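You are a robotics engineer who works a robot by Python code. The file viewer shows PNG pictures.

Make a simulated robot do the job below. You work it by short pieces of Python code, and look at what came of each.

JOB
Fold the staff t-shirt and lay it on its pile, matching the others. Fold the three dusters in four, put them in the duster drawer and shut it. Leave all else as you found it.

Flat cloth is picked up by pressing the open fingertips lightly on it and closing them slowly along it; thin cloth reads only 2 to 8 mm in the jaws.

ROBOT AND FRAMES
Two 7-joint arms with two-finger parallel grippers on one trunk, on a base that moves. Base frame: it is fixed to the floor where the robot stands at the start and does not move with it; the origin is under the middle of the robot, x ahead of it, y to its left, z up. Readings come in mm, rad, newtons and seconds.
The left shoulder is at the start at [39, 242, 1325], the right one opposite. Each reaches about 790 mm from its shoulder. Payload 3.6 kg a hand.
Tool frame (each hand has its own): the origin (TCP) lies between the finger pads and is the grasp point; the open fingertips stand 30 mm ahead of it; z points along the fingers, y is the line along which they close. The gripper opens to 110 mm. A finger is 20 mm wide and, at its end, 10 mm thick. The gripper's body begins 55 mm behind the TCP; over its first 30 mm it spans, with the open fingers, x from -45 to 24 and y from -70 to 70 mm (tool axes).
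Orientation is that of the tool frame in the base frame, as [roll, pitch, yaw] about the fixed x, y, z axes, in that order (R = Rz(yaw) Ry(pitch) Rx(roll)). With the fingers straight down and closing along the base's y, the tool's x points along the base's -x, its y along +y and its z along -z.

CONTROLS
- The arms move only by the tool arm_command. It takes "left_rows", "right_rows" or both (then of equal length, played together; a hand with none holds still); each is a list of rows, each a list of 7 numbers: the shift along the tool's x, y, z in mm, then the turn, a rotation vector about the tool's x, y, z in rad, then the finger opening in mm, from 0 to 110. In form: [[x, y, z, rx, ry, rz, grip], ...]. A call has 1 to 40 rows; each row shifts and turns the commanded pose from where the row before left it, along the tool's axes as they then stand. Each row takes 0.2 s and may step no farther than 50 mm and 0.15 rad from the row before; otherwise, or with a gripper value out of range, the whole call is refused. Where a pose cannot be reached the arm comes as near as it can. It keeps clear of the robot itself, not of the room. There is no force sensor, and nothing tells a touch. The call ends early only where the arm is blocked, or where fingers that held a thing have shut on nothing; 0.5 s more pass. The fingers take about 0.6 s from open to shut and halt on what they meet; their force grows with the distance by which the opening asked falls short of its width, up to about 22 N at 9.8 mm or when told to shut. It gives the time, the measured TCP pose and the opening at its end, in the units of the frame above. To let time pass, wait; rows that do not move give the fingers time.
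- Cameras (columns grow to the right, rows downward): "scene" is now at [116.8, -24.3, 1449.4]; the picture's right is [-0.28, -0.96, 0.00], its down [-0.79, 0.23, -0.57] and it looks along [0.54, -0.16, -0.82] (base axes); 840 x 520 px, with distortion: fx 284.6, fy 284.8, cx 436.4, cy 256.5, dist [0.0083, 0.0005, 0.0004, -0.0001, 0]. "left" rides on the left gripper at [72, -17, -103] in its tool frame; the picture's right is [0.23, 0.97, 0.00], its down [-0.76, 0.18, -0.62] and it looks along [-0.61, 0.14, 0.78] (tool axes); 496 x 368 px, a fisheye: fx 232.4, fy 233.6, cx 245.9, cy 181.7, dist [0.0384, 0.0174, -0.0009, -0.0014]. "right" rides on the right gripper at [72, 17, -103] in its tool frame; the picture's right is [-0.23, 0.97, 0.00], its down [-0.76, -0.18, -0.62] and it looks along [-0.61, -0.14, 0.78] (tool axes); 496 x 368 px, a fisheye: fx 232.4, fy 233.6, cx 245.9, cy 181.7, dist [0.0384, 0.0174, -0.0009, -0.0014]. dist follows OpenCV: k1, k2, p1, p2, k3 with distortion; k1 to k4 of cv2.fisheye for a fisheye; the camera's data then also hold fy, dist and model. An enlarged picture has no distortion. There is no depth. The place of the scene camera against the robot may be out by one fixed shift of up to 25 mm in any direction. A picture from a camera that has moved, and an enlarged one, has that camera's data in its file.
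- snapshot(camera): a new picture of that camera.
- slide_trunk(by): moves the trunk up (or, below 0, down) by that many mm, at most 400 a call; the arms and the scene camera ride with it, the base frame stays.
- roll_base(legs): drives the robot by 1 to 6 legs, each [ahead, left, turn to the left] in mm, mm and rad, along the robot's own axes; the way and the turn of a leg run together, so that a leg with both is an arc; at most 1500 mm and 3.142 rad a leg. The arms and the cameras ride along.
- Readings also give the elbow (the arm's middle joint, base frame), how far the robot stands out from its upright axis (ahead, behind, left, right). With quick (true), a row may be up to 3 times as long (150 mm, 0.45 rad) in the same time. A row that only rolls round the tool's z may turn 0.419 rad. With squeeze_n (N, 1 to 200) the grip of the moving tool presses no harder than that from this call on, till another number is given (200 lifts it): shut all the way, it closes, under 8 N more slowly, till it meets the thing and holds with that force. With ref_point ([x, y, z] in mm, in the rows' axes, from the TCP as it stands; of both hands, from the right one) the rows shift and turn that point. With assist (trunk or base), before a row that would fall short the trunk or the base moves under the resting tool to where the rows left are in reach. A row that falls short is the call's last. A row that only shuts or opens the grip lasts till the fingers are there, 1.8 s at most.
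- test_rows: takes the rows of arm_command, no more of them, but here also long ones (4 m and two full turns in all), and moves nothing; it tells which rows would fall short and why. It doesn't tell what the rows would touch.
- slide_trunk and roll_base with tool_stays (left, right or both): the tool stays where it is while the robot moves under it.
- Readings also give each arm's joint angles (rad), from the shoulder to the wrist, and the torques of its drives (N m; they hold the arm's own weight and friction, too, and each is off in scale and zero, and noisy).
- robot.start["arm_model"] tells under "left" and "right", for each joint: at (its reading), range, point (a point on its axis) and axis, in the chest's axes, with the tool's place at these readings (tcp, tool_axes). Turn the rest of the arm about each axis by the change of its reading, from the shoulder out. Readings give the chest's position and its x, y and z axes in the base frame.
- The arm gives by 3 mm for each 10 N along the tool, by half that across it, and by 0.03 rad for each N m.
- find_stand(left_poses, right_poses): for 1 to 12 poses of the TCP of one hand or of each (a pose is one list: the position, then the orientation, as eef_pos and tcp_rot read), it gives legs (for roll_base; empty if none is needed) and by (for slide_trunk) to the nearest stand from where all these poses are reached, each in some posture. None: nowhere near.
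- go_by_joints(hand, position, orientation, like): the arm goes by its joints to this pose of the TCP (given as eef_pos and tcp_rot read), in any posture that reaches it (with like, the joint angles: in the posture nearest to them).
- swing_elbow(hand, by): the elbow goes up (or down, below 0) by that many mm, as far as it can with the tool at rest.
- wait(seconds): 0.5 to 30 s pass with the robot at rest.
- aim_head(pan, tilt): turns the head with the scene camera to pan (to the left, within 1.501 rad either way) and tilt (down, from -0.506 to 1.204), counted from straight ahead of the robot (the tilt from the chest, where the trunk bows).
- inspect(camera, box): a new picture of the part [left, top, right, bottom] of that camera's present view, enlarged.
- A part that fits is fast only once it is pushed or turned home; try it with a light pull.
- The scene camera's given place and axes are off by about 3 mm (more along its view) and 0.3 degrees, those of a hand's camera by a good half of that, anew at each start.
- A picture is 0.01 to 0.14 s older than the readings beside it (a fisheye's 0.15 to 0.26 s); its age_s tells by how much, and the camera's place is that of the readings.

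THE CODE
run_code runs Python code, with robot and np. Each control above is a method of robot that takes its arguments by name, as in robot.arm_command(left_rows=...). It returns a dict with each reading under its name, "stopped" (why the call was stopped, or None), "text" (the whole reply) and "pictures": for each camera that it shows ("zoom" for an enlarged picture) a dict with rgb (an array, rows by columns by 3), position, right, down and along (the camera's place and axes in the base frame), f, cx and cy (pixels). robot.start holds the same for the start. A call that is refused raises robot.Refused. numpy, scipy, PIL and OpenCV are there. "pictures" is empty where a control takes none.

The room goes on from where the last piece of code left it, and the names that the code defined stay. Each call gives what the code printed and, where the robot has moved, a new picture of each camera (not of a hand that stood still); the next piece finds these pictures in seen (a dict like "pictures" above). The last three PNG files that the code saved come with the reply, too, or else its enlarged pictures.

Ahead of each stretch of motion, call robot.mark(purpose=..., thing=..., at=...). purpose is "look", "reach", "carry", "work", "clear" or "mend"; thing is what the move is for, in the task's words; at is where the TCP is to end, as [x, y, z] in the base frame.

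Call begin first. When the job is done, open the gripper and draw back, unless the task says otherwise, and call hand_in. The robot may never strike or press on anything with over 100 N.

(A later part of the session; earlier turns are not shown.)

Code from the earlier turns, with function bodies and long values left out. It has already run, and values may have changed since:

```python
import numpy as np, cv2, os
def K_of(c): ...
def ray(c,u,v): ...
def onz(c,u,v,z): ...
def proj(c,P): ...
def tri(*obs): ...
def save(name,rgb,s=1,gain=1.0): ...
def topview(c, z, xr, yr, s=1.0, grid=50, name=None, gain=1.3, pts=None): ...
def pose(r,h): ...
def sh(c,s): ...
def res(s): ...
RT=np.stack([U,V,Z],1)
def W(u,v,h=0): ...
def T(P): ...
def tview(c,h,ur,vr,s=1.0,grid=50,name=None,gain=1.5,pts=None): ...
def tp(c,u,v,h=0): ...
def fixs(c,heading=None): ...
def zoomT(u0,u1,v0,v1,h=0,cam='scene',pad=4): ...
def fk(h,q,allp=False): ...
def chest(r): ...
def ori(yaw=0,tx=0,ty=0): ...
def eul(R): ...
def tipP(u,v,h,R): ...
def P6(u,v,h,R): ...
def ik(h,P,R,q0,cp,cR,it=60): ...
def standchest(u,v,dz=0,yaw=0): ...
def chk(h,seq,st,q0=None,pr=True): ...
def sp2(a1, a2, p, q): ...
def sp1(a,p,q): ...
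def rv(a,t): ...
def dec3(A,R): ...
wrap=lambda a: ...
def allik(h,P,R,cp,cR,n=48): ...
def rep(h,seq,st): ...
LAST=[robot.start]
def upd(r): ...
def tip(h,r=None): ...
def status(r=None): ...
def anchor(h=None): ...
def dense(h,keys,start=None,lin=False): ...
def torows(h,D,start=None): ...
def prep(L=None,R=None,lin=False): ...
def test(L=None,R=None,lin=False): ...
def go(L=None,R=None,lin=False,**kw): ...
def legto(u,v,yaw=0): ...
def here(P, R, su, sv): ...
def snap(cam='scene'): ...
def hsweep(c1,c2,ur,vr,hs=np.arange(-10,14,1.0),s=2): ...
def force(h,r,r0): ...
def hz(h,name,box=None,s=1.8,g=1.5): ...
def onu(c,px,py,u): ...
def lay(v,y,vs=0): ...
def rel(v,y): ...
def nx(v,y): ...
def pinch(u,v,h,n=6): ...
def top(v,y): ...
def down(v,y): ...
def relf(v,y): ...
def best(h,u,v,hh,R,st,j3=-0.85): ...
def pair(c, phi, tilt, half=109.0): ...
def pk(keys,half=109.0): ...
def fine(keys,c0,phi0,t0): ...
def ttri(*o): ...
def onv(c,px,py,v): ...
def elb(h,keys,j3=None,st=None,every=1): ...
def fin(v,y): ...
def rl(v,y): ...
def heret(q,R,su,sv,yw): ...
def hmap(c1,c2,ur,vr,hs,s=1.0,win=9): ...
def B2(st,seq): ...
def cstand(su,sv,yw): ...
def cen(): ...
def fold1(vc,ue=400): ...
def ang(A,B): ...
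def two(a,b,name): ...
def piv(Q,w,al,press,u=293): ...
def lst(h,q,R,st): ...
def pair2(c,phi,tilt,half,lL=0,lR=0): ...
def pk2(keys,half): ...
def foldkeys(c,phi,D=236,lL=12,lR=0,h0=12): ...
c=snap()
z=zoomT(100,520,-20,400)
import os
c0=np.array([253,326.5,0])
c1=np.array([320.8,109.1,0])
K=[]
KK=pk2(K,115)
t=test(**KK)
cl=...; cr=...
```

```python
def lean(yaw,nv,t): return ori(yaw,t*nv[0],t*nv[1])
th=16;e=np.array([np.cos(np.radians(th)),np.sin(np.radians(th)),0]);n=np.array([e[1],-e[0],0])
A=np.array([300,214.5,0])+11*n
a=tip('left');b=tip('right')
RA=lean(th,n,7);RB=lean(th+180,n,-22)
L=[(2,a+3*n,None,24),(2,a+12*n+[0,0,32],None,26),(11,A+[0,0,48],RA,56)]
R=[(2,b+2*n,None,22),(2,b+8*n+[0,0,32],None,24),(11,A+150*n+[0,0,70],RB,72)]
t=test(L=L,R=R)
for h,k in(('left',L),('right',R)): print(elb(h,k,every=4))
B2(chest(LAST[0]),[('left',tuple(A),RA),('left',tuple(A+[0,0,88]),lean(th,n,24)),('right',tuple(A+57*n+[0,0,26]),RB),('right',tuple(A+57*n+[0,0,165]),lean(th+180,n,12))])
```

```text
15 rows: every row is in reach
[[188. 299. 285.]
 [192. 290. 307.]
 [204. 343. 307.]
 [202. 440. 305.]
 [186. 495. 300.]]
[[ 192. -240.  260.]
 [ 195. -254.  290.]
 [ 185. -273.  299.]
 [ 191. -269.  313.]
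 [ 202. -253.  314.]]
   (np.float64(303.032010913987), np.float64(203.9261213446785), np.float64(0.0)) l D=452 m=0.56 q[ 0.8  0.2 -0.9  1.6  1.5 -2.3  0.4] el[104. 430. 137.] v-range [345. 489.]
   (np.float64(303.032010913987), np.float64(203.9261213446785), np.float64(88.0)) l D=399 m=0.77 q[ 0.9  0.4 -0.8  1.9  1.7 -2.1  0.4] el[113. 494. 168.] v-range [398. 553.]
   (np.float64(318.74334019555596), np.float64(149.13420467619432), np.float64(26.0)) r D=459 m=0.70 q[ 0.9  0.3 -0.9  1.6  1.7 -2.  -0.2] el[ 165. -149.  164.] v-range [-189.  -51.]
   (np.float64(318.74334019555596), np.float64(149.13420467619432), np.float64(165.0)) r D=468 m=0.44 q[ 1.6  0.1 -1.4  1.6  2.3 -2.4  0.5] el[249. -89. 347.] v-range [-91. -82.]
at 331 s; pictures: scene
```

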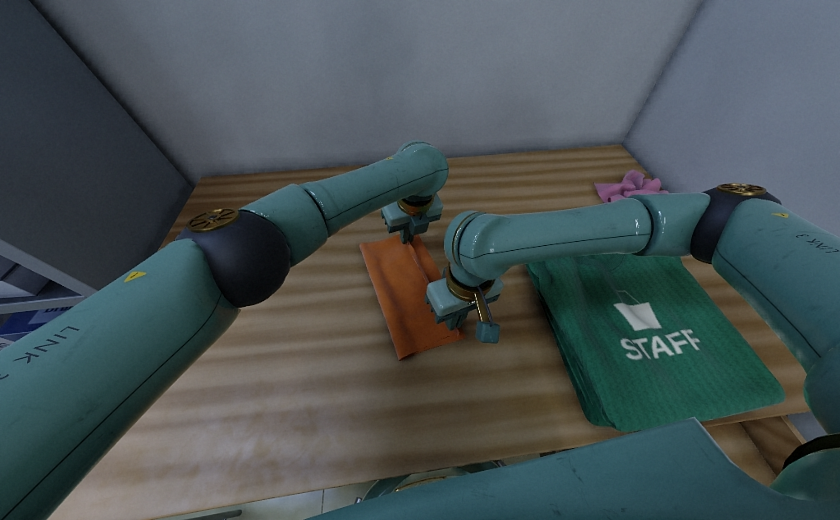

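```python
robot.mark(purpose='reach',thing='orange duster',at=[float(x) for x in tipP(*(A+[0,0,48]),RA)])
r=go(L=L,R=R)
z=zoomT(120,500,0,300);tview(z,0,(120,520),(-10,320),2,50,'a.png')
cl=snap('left');cr=snap('right')
tview(cl,0,(120,520),(-10,320),2,50,'b.png');tview(cr,0,(120,520),(-10,320),2,50,'d.png');two('b.png','d.png','c.png');os.remove('b.png');os.remove('d.png')
```

```text
t 339.4 stopped None base [-160.  143.] 4.2 out [570.0, 320.0, 390.0, 490.0] chest [460.3, 136.8, 1175.7]
  left tip [302.8 204.5  48.4] z [ 0.03 -0.12 -0.99] yaw 16 w 56.4 q [ 1.49  0.38 -1.6   1.72  1.82 -1.63  0.48] el [185. 496. 299.]
  right tip [344.7  59.5  69.5] z [-0.1   0.36 -0.93] yaw -164 w 72.2 q [ 1.25  0.66 -1.2   1.67  2.   -1.68 -0.36] el [ 188. -247.  258.]
  err left [-0.2  0.6  0.4] tq [16.88, -1.49, 5.04, 1.16, 0.03, 0.14, -0.03]
  err right [ 0.2 -0.4 -0.5] tq [9.96, 2.41, 5.79, 3.43, 0.11, 0.41, 0.05]
at 339 s; pictures: scene, right, left, a.png, c.png
```

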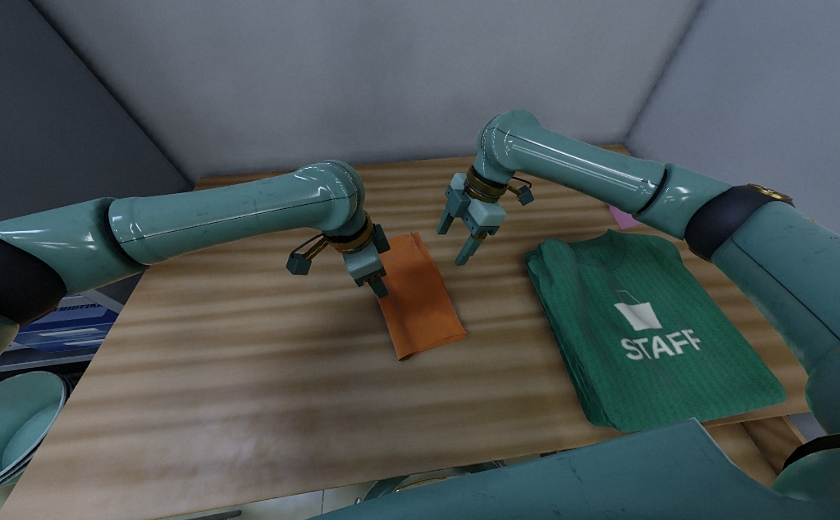

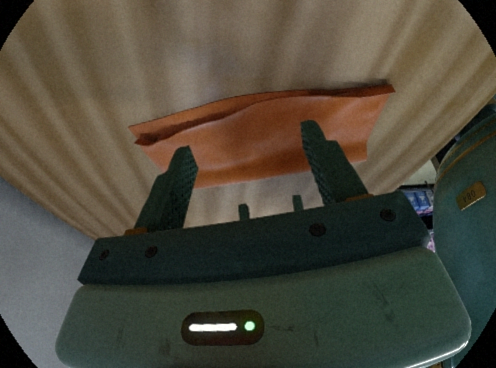

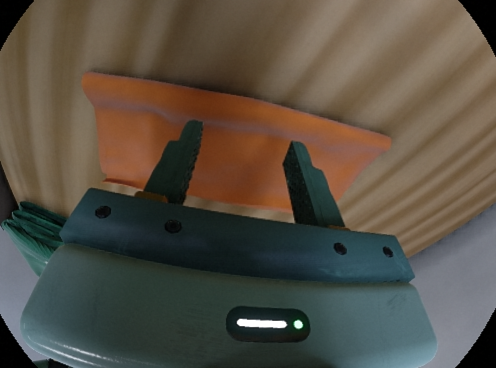

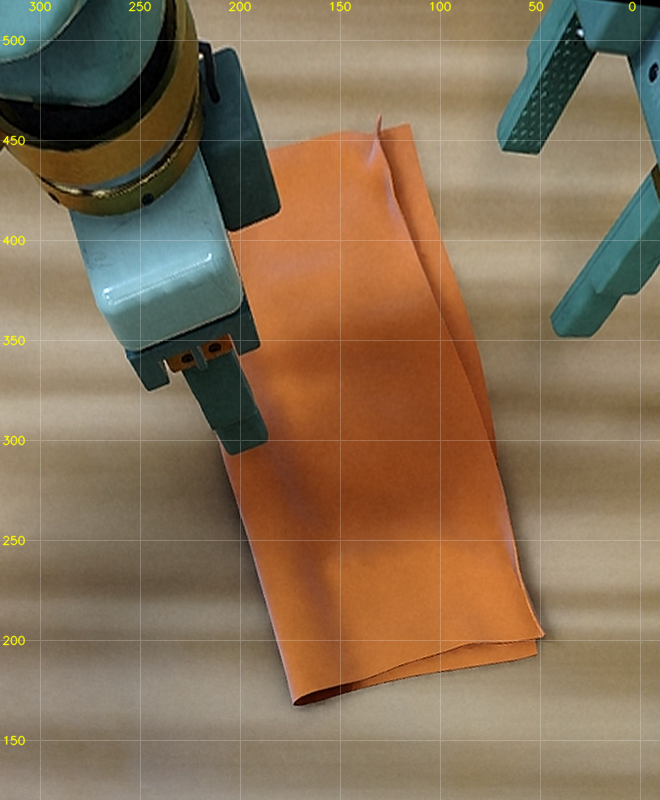

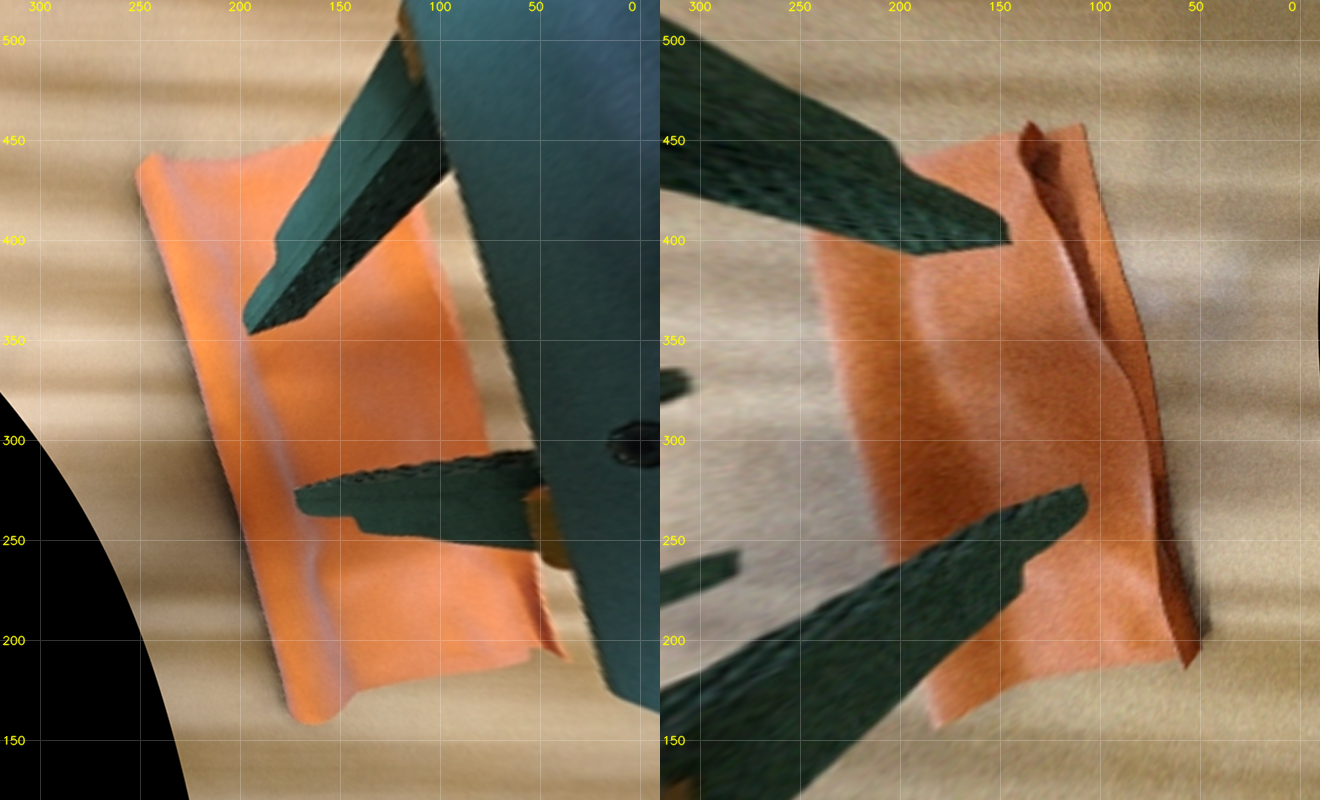

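```python
A=np.array([304,201,0.])
robot.mark(purpose='work',thing='orange duster',at=[float(x) for x in tipP(*A,RA)])
r=go(L=[(2,A+[0,0,10],None,56),(2,A+[0,0,-3],None,56),(5,None,None,12),(1,None,None,0)])
hz('left','a.png',[120,40,380,240])
```

```text
t 347.1 stopped None base [-160.  143.] 4.2 out [560.0, 320.0, 380.0, 490.0] chest [459.6, 136.9, 1175.8]
  left tip [303.8 200.5  -0.3] z [ 0.04 -0.12 -0.99] yaw 16 w 4.4 q [ 1.39  0.35 -1.62  1.64  1.7  -1.55  0.41] el [179. 487. 269.]
  right tip [344.   59.9  70. ] z [-0.1   0.36 -0.93] yaw -164 w 72.2 q [ 1.25  0.66 -1.2   1.67  2.   -1.68 -0.35] el [ 187. -247.  258.]
  err left [-0.3 -0.4  2.7] tq [14.1, -0.28, 3.72, 0.82, -0.42, 0.12, 0.01]
at 347 s; pictures: scene, left, a.png
```

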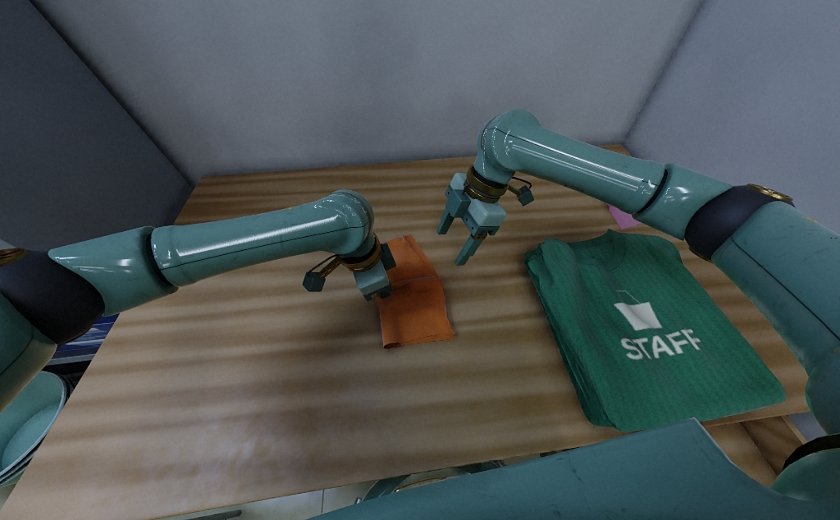

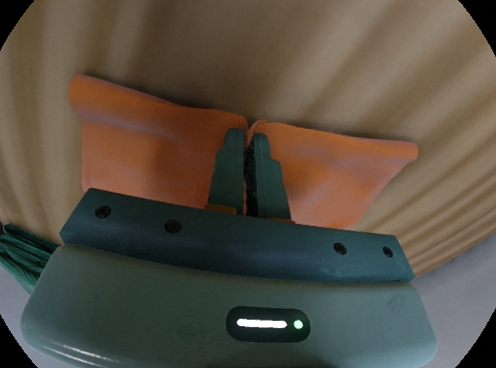

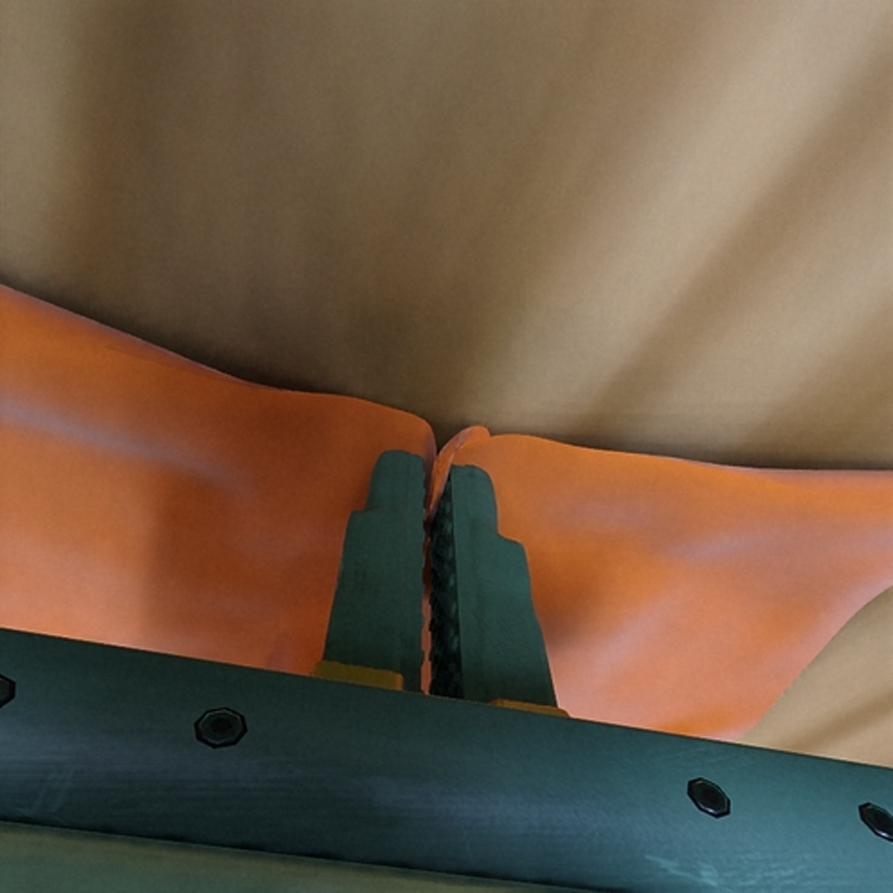

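```python
robot.mark(purpose='work',thing='orange duster',at=[float(x) for x in tipP(*(A+[0,0,88]),lean(th,n,24))])
r=go(L=[(2,A+[0,0,22],lean(th,n,11),None),(4,A+4*n+[0,0,86],lean(th,n,24),None)])
cr=snap('right');cl=snap('left')
z=zoomT(150,480,20,300,40);save('a.png',z['rgb'],1.4,1.4)
zr=hz('right','b.png',[110,40,390,240])
```

```text
t 348.8 stopped None base [-160.  143.] 4.2 out [560.0, 320.0, 440.0, 490.0] chest [460.2, 137.0, 1175.7]
  left tip [304.5 197.4  86.4] z [ 0.11 -0.39 -0.91] yaw 16 w 4.2 q [ 1.41  0.56 -1.45  1.88  1.72 -1.4   0.34] el [156. 545. 286.]
  right tip [344.6  59.9  69.7] z [-0.1   0.36 -0.93] yaw -164 w 72.2 q [ 1.25  0.66 -1.2   1.67  2.   -1.68 -0.35] el [ 187. -247.  258.]
  err left [-0.6  0.2  0.4] tq [15.23, 0.23, 5.09, 1.88, -0.12, 0.43, 0.05]
at 349 s; pictures: scene, left, a.png, b.png
```

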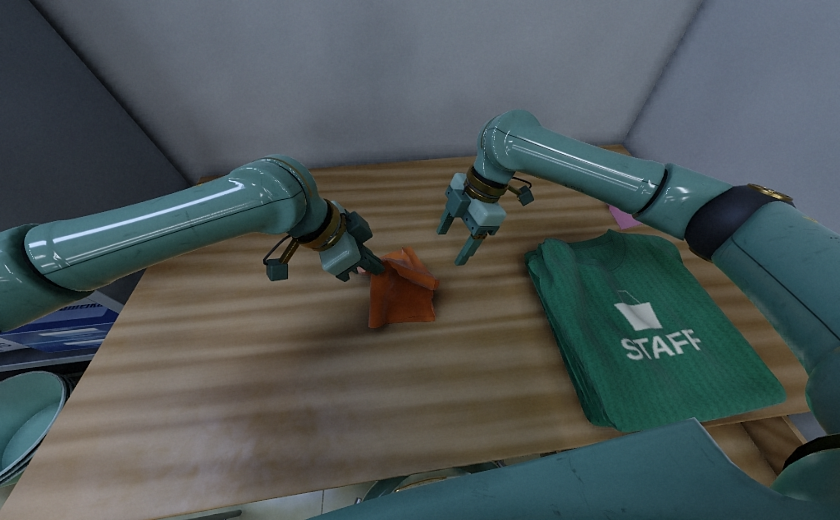

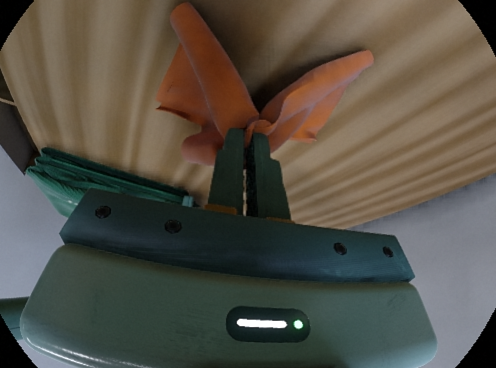

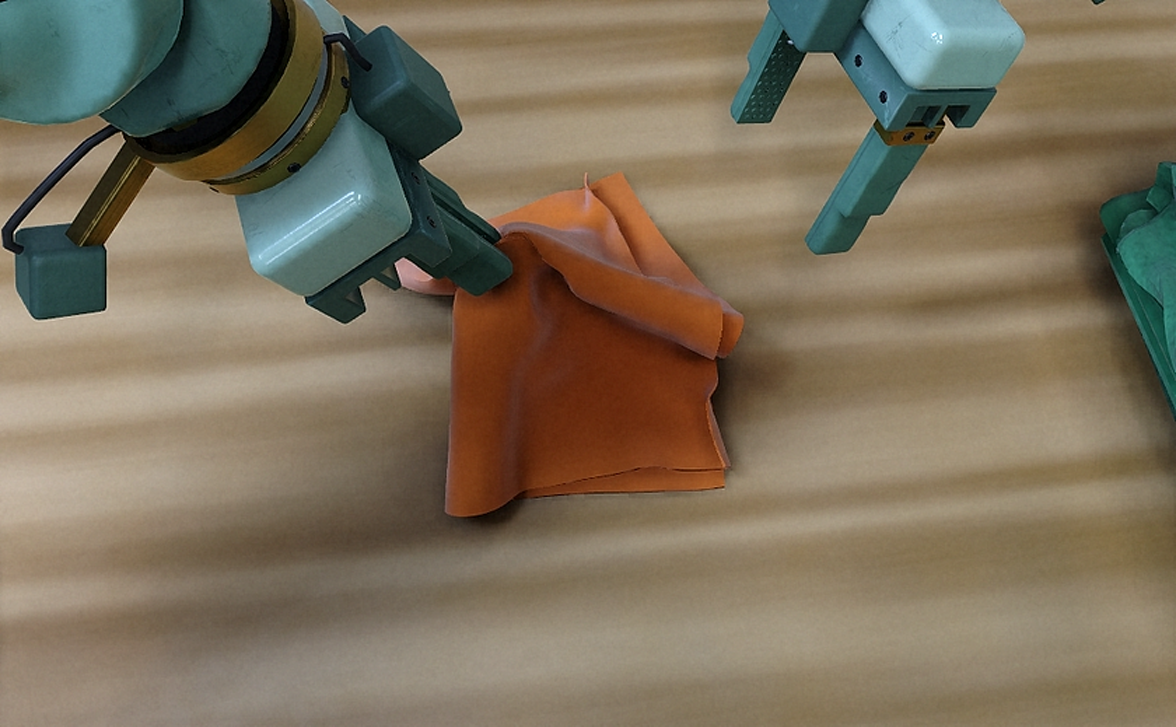

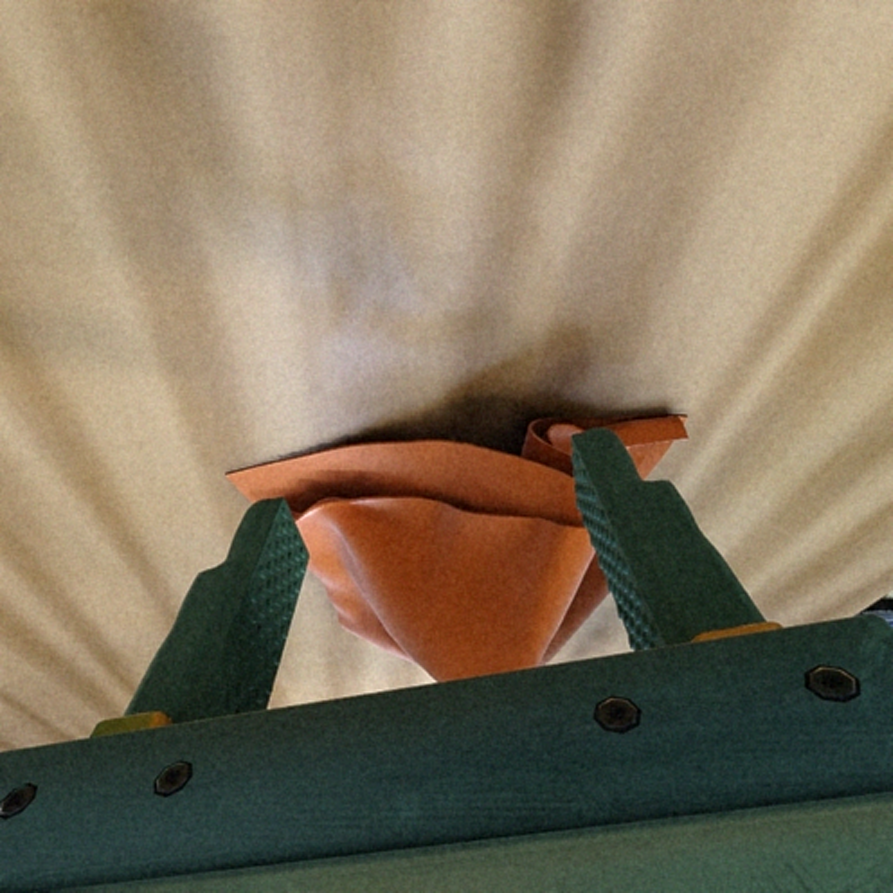

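```python
zl=hz('left','c.png',[130,0,390,200])
print(z['rgb'].shape,zr['rgb'].shape,zl['rgb'].shape)
for p in[(725,487),(728,468),(622,173),(587,175),(447,513)]: print(p,tp(z,p[0]/1.4,p[1]/1.4,1))
for p in[(228,472),(686,416),(440,440),(524,455)]: print(p,tp(zr,p[0]/1.8,p[1]/1.8,1))
# rays through ridge features at several heights
for nm,p in[('near apex end',(716,358)),('top end',(722,305)),('bot end',(743,322)),('apex mid',(575,292)),('apex mid2',(640,325)),('crest',(590,255))]:
    print(nm,[tuple(tp(z,p[0]/1.4,p[1]/1.4,h).round().tolist()) for h in(20,40,60,80)])
for nm,p in[('top edge',(580,525)),('top edge',(470,510)),('top edge',(380,497)),('bot edge',(570,475)),('inner',(526,440)),('ridge',(548,655)),('ridge',(585,560))]:
    print(nm,p,[tuple(tp(zr,p[0]/1.8,p[1]/1.8,h).round().tolist()) for h in(10,20,40,60)])
```

```text
(519, 840, 3) (496, 496, 3) (496, 496, 3)
(725, 487) [231.3 102.4   1. ]
(728, 468) [240.2  99.9   1. ]
(622, 173) [416.2 134.5   1. ]
(587, 175) [417.1 153.    1. ]
(447, 513) [234.6 224.1   1. ]
(228, 472) [416.9 128.2   1. ]
(686, 416) [234.5 100.1   1. ]
(440, 440) [331.5 111.6   1. ]
(524, 455) [295.5 120.8   1. ]
near apex end [(286.0, 100.0, 20.0), (274.0, 101.0, 40.0), (262.0, 102.0, 60.0), (251.0, 103.0, 80.0)]
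top end [(314.0, 93.0, 20.0), (301.0, 95.0, 40.0), (288.0, 96.0, 60.0), (276.0, 98.0, 80.0)]
bot end [(304.0, 85.0, 20.0), (291.0, 87.0, 40.0), (279.0, 88.0, 60.0), (266.0, 90.0, 80.0)]
apex mid [(330.0, 162.0, 20.0), (317.0, 160.0, 40.0), (303.0, 159.0, 60.0), (290.0, 158.0, 80.0)]
apex mid2 [(308.0, 133.0, 20.0), (295.0, 132.0, 40.0), (283.0, 132.0, 60.0), (270.0, 132.0, 80.0)]
crest [(351.0, 153.0, 20.0), (337.0, 152.0, 40.0), (322.0, 151.0, 60.0), (308.0, 150.0, 80.0)]
top edge (580, 525) [(262.0, 159.0, 10.0), (268.0, 145.0, 20.0), (281.0, 117.0, 40.0), (294.0, 90.0, 60.0)]
top edge (470, 510) [(316.0, 145.0, 10.0), (319.0, 132.0, 20.0), (325.0, 106.0, 40.0), (330.0, 80.0, 60.0)]
top edge (380, 497) [(356.0, 135.0, 10.0), (356.0, 123.0, 20.0), (357.0, 98.0, 40.0), (357.0, 73.0, 60.0)]
bot edge (570, 475) [(277.0, 124.0, 10.0), (282.0, 112.0, 20.0), (293.0, 89.0, 40.0), (304.0, 66.0, 60.0)]
inner (526, 440) [(300.0, 103.0, 10.0), (304.0, 93.0, 20.0), (312.0, 72.0, 40.0), (319.0, 52.0, 60.0)]
ridge (548, 655) [(239.0, 313.0, 10.0), (247.0, 289.0, 20.0), (263.0, 242.0, 40.0), (278.0, 194.0, 60.0)]
ridge (585, 560) [(250.0, 190.0, 10.0), (257.0, 174.0, 20.0), (271.0, 142.0, 40.0), (286.0, 111.0, 60.0)]
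at 349 s; pictures: c.png
```

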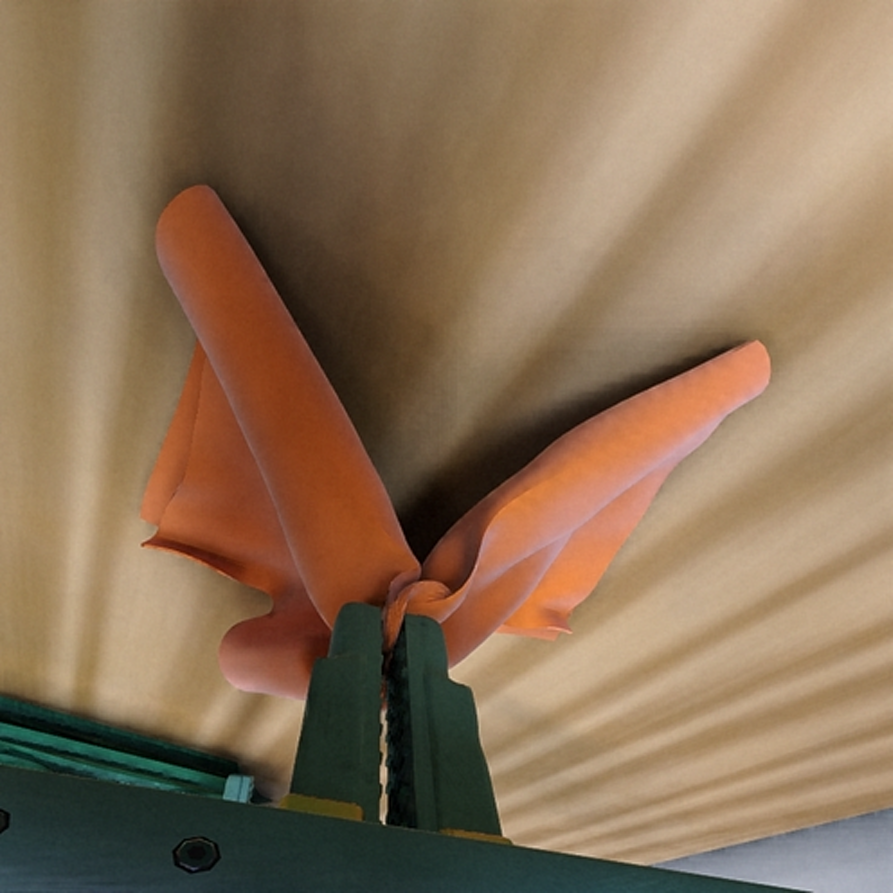

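```python
Bp=343*e-56*n+[0,0,28];zb=(RT.T@RB)[:,2]
robot.mark(purpose='reach',thing='orange duster',at=[float(x) for x in tipP(*Bp,RB)])
r=go(R=[(3,Bp-50*zb,RB,84),(3,Bp,RB,84)])
z=zoomT(150,480,20,300,40);save('a.png',z['rgb'],1.4,1.4)
zr=hz('right','b.png',[110,20,390,240]);zl=hz('left','c.png',[130,0,390,220])
```

```text
t 350.6 stopped None base [-160.  143.] 4.2 out [540.0, 320.0, 440.0, 420.0] chest [460.3, 137.1, 1175.7]
  left tip [305.2 197.9  86.2] z [ 0.11 -0.39 -0.91] yaw 16 w 4.2 q [ 1.41  0.56 -1.45  1.88  1.72 -1.4   0.34] el [156. 545. 286.]
  right tip [314.4 148.8  27.9] z [-0.1   0.36 -0.93] yaw -164 w 84.0 q [ 1.19  0.45 -1.28  1.64  1.81 -1.58 -0.23] el [ 201. -187.  229.]
  err right [ 0.   0.4 -0.1] tq [10.03, -1.01, 5.73, 3.87, 0.05, 0.41, 0.03]
at 351 s; pictures: scene, right, a.png, b.png, c.png
```

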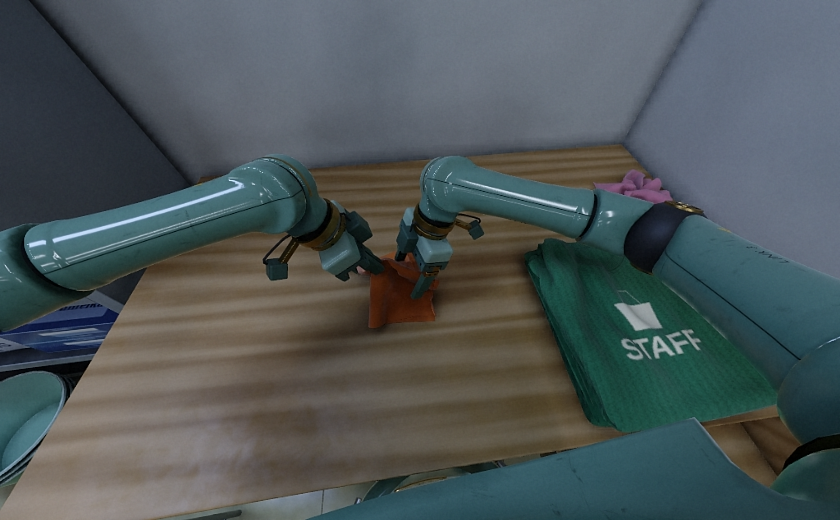

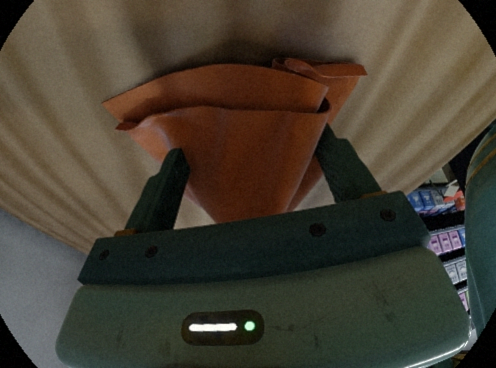

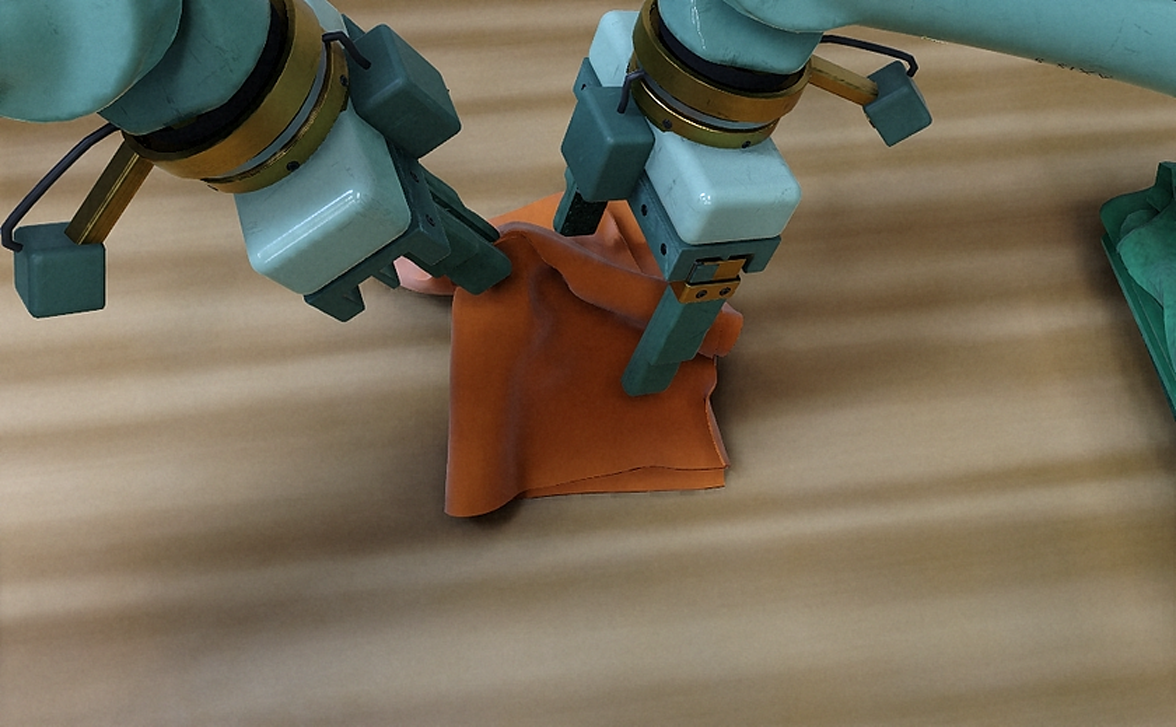

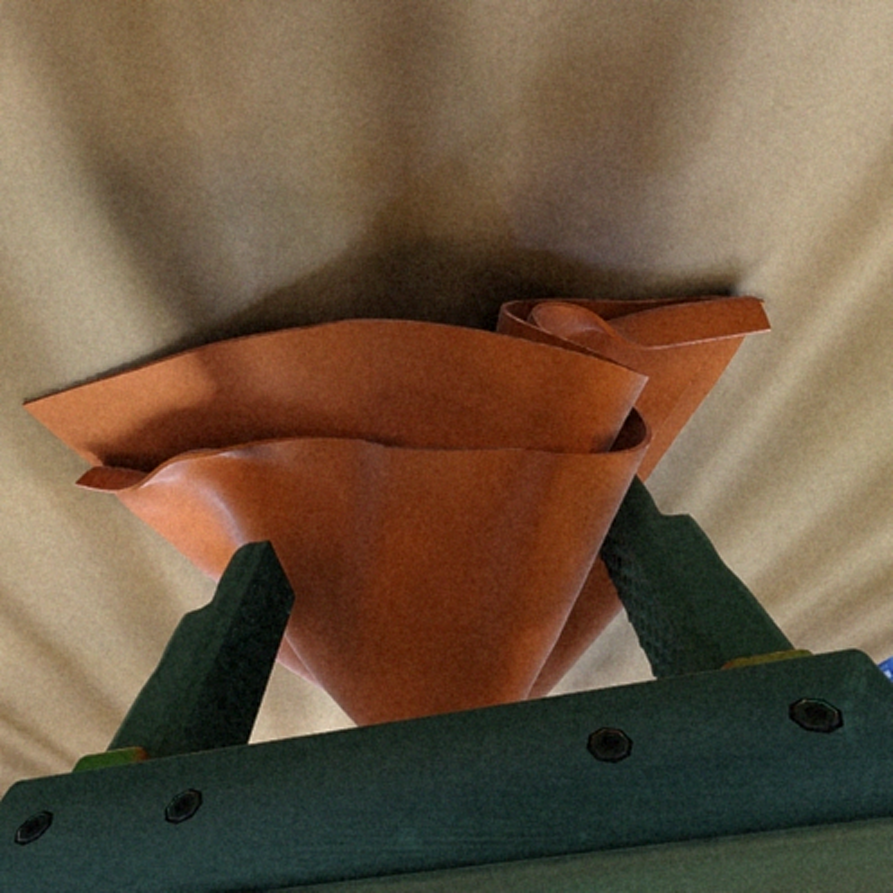

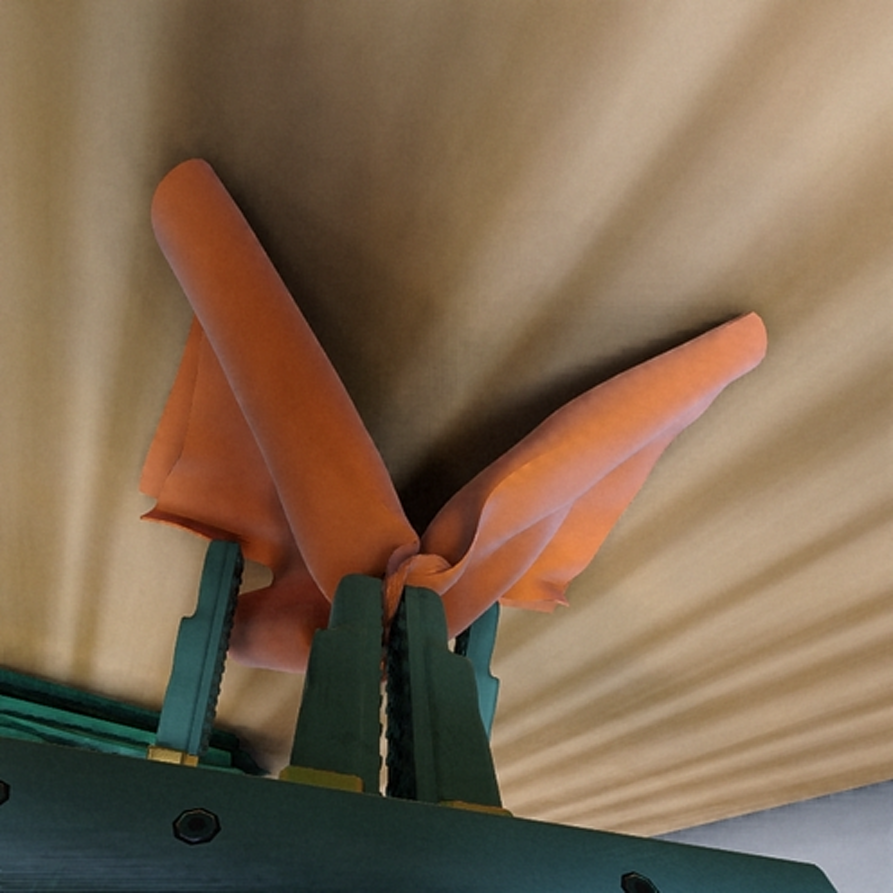

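```python
Bq=354*e-56*n+[0,0,30]
robot.mark(purpose='work',thing='orange duster',at=[float(x) for x in tipP(*Bq,RB)])
r=go(R=[(3,Bq,RB,58),(5,None,None,12),(1,None,None,0)])
z=zoomT(150,480,20,300,40);save('a.png',z['rgb'],1.4,1.4)
zr=hz('right','b.png',[110,20,390,240]);zl=hz('left','c.png',[130,0,390,220])
```

```text
t 358.6 stopped None base [-160.  143.] 4.2 out [560.0, 320.0, 440.0, 420.0] chest [460.2, 137.1, 1175.7]
  left tip [305.2 197.8  86.1] z [ 0.11 -0.39 -0.91] yaw 16 w 4.2 q [ 1.41  0.55 -1.45  1.88  1.72 -1.4   0.34] el [156. 545. 286.]
  right tip [325.6 151.3  30.3] z [-0.11  0.36 -0.93] yaw -164 w 8.8 q [ 1.21  0.43 -1.28  1.58  1.83 -1.6  -0.26] el [ 204. -179.  231.]
  err right [ 0.9 -0.1  0.3] tq [10.69, -0.79, 5.6, 3.79, 0.06, 0.27, 0.04]
at 359 s; pictures: scene, right, a.png, b.png, c.png
```

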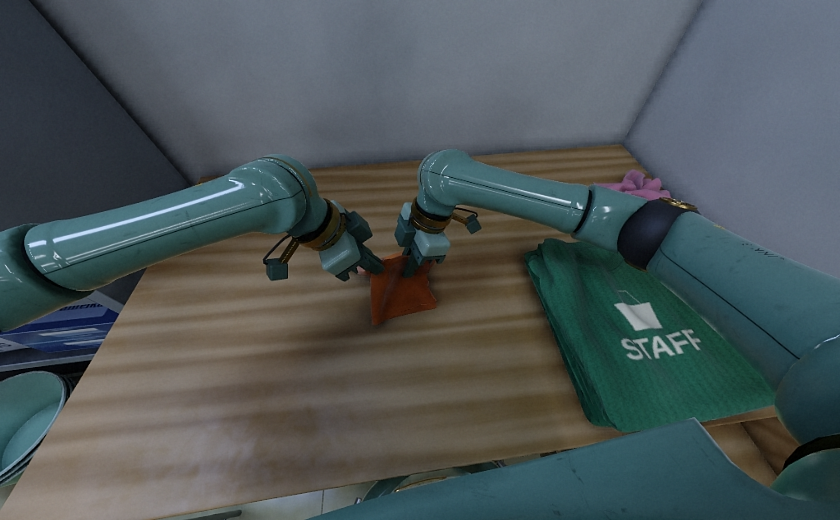

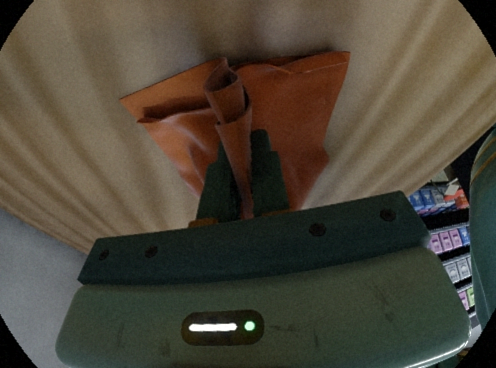

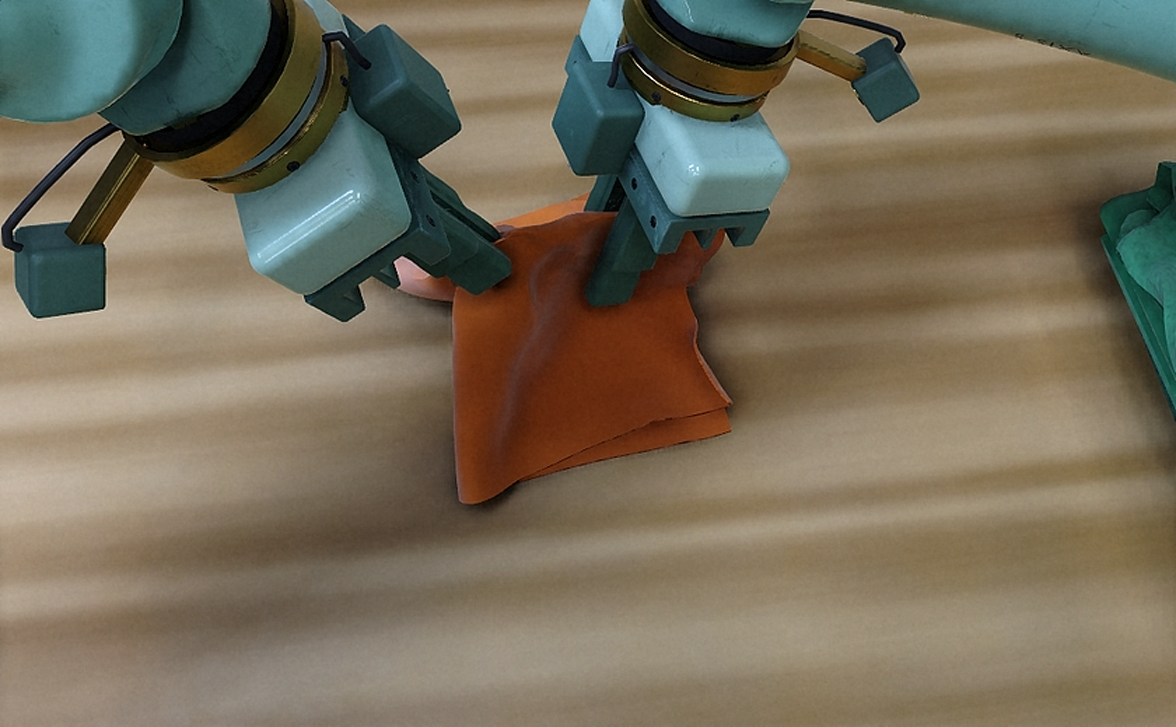

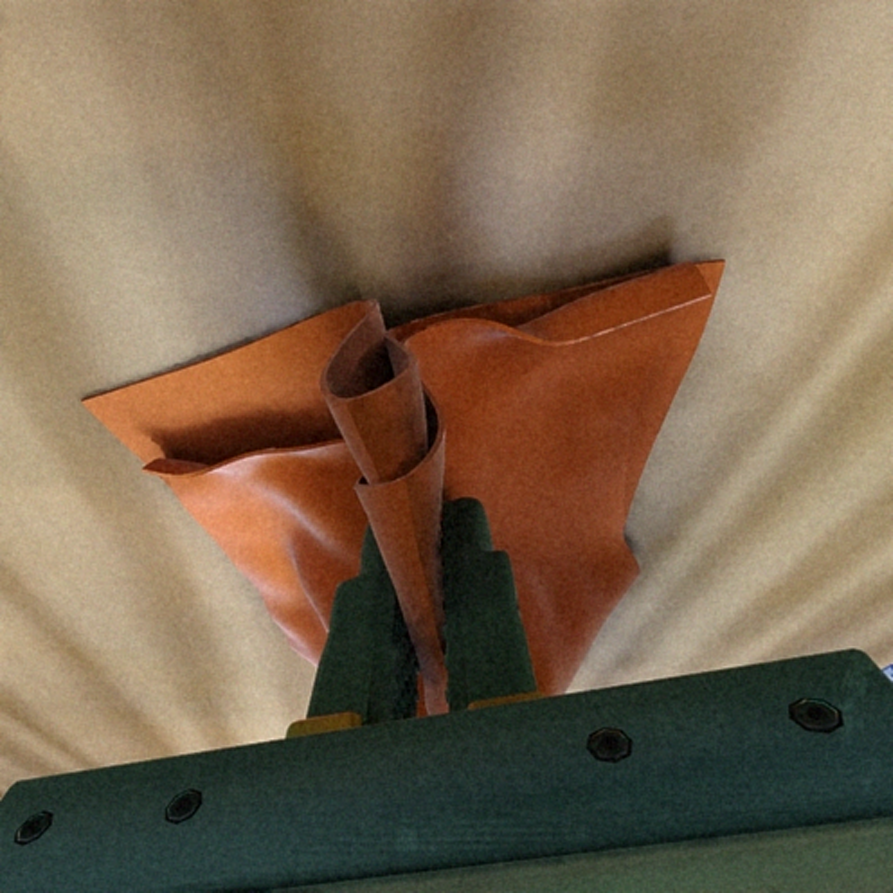

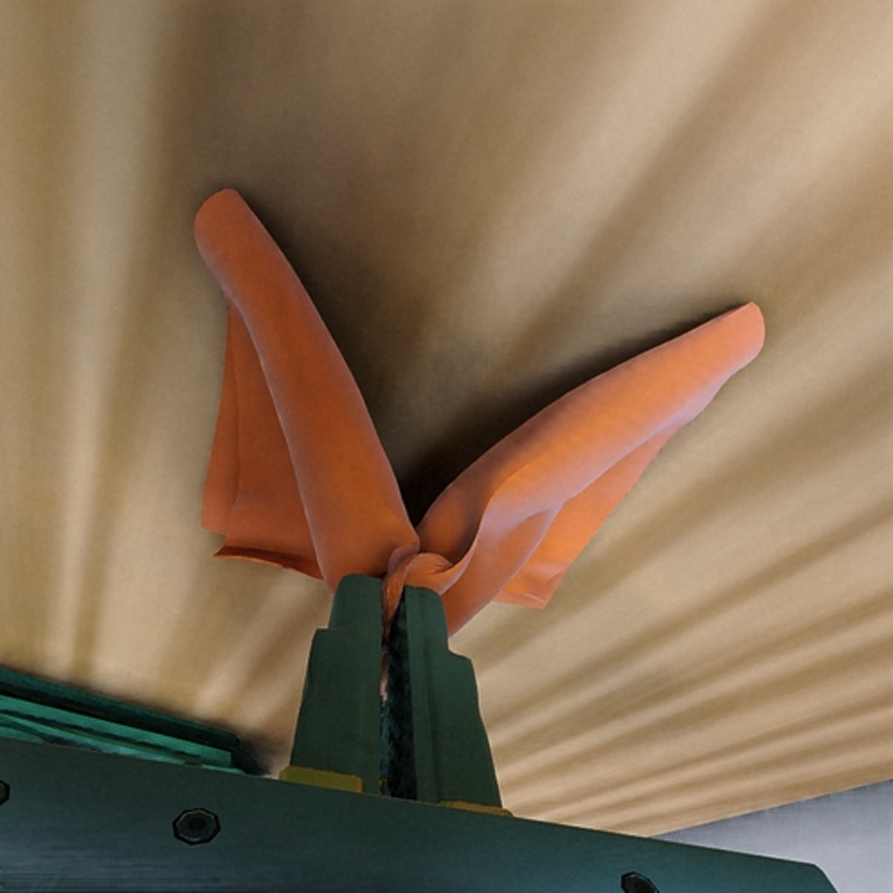

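```python
a=tip('left');za=(RT.T@pose(LAST[0],'left')[1])[:,2];b=tip('right')
nn=lambda y:np.array([np.sin(np.radians(y-180)),-np.cos(np.radians(y-180)),0])
L=[(2,None,None,26),(2,a-42*za,None,30),(8,(262,335,125),ori(-20),30)]
R=[(4,None,None,None),(3,b+[0,0,55]+4*n,lean(196,n,-7),None),(3,b+[0,0,125]+22*n,lean(186,nn(186),3),None),(3,(335,85,190),lean(168,nn(168),4),None)]
t=test(L=L,R=R)
if 'every row' in t['text']:
    robot.mark(purpose='carry',thing='orange duster',at=[float(x) for x in W(335,85,220)])
    r=go(L=L,R=R)
    z=zoomT(200,460,-30,200,130);save('a.png',z['rgb'],1.4,1.4)
    zr=hz('right','b.png',[110,0,390,240])
```

```text
13 rows: every row is in reach
t 362.1 stopped None base [-160.  143.] 4.2 out [550.0, 320.0, 490.0, 400.0] chest [460.2, 137.4, 1175.8]
  left tip [262.5 336.6 124.6] z [ 0. -0. -1.] yaw -20 w 30.4 q [ 1.64  0.75 -1.55  2.04  2.1  -1.9  -0.1 ] el [133. 596. 350.]
  right tip [335.1  85.3 190.2] z [-0.01 -0.07 -1.  ] yaw 168 w 8.8 q [ 1.84  0.41 -1.59  1.66  2.35 -2.04  0.65] el [ 239. -172.  402.]
  err left [ 0.5  1.6 -0.4] tq [14.14, 0.38, 5.1, 0.22, -0.07, 0.15, 0.02]
  err right [0.1 0.4 0.2] tq [11.03, -0.49, 5.89, -1.56, -0.03, -0.11, 0.0]
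at 363 s; pictures: scene, right, left, a.png, b.png
```

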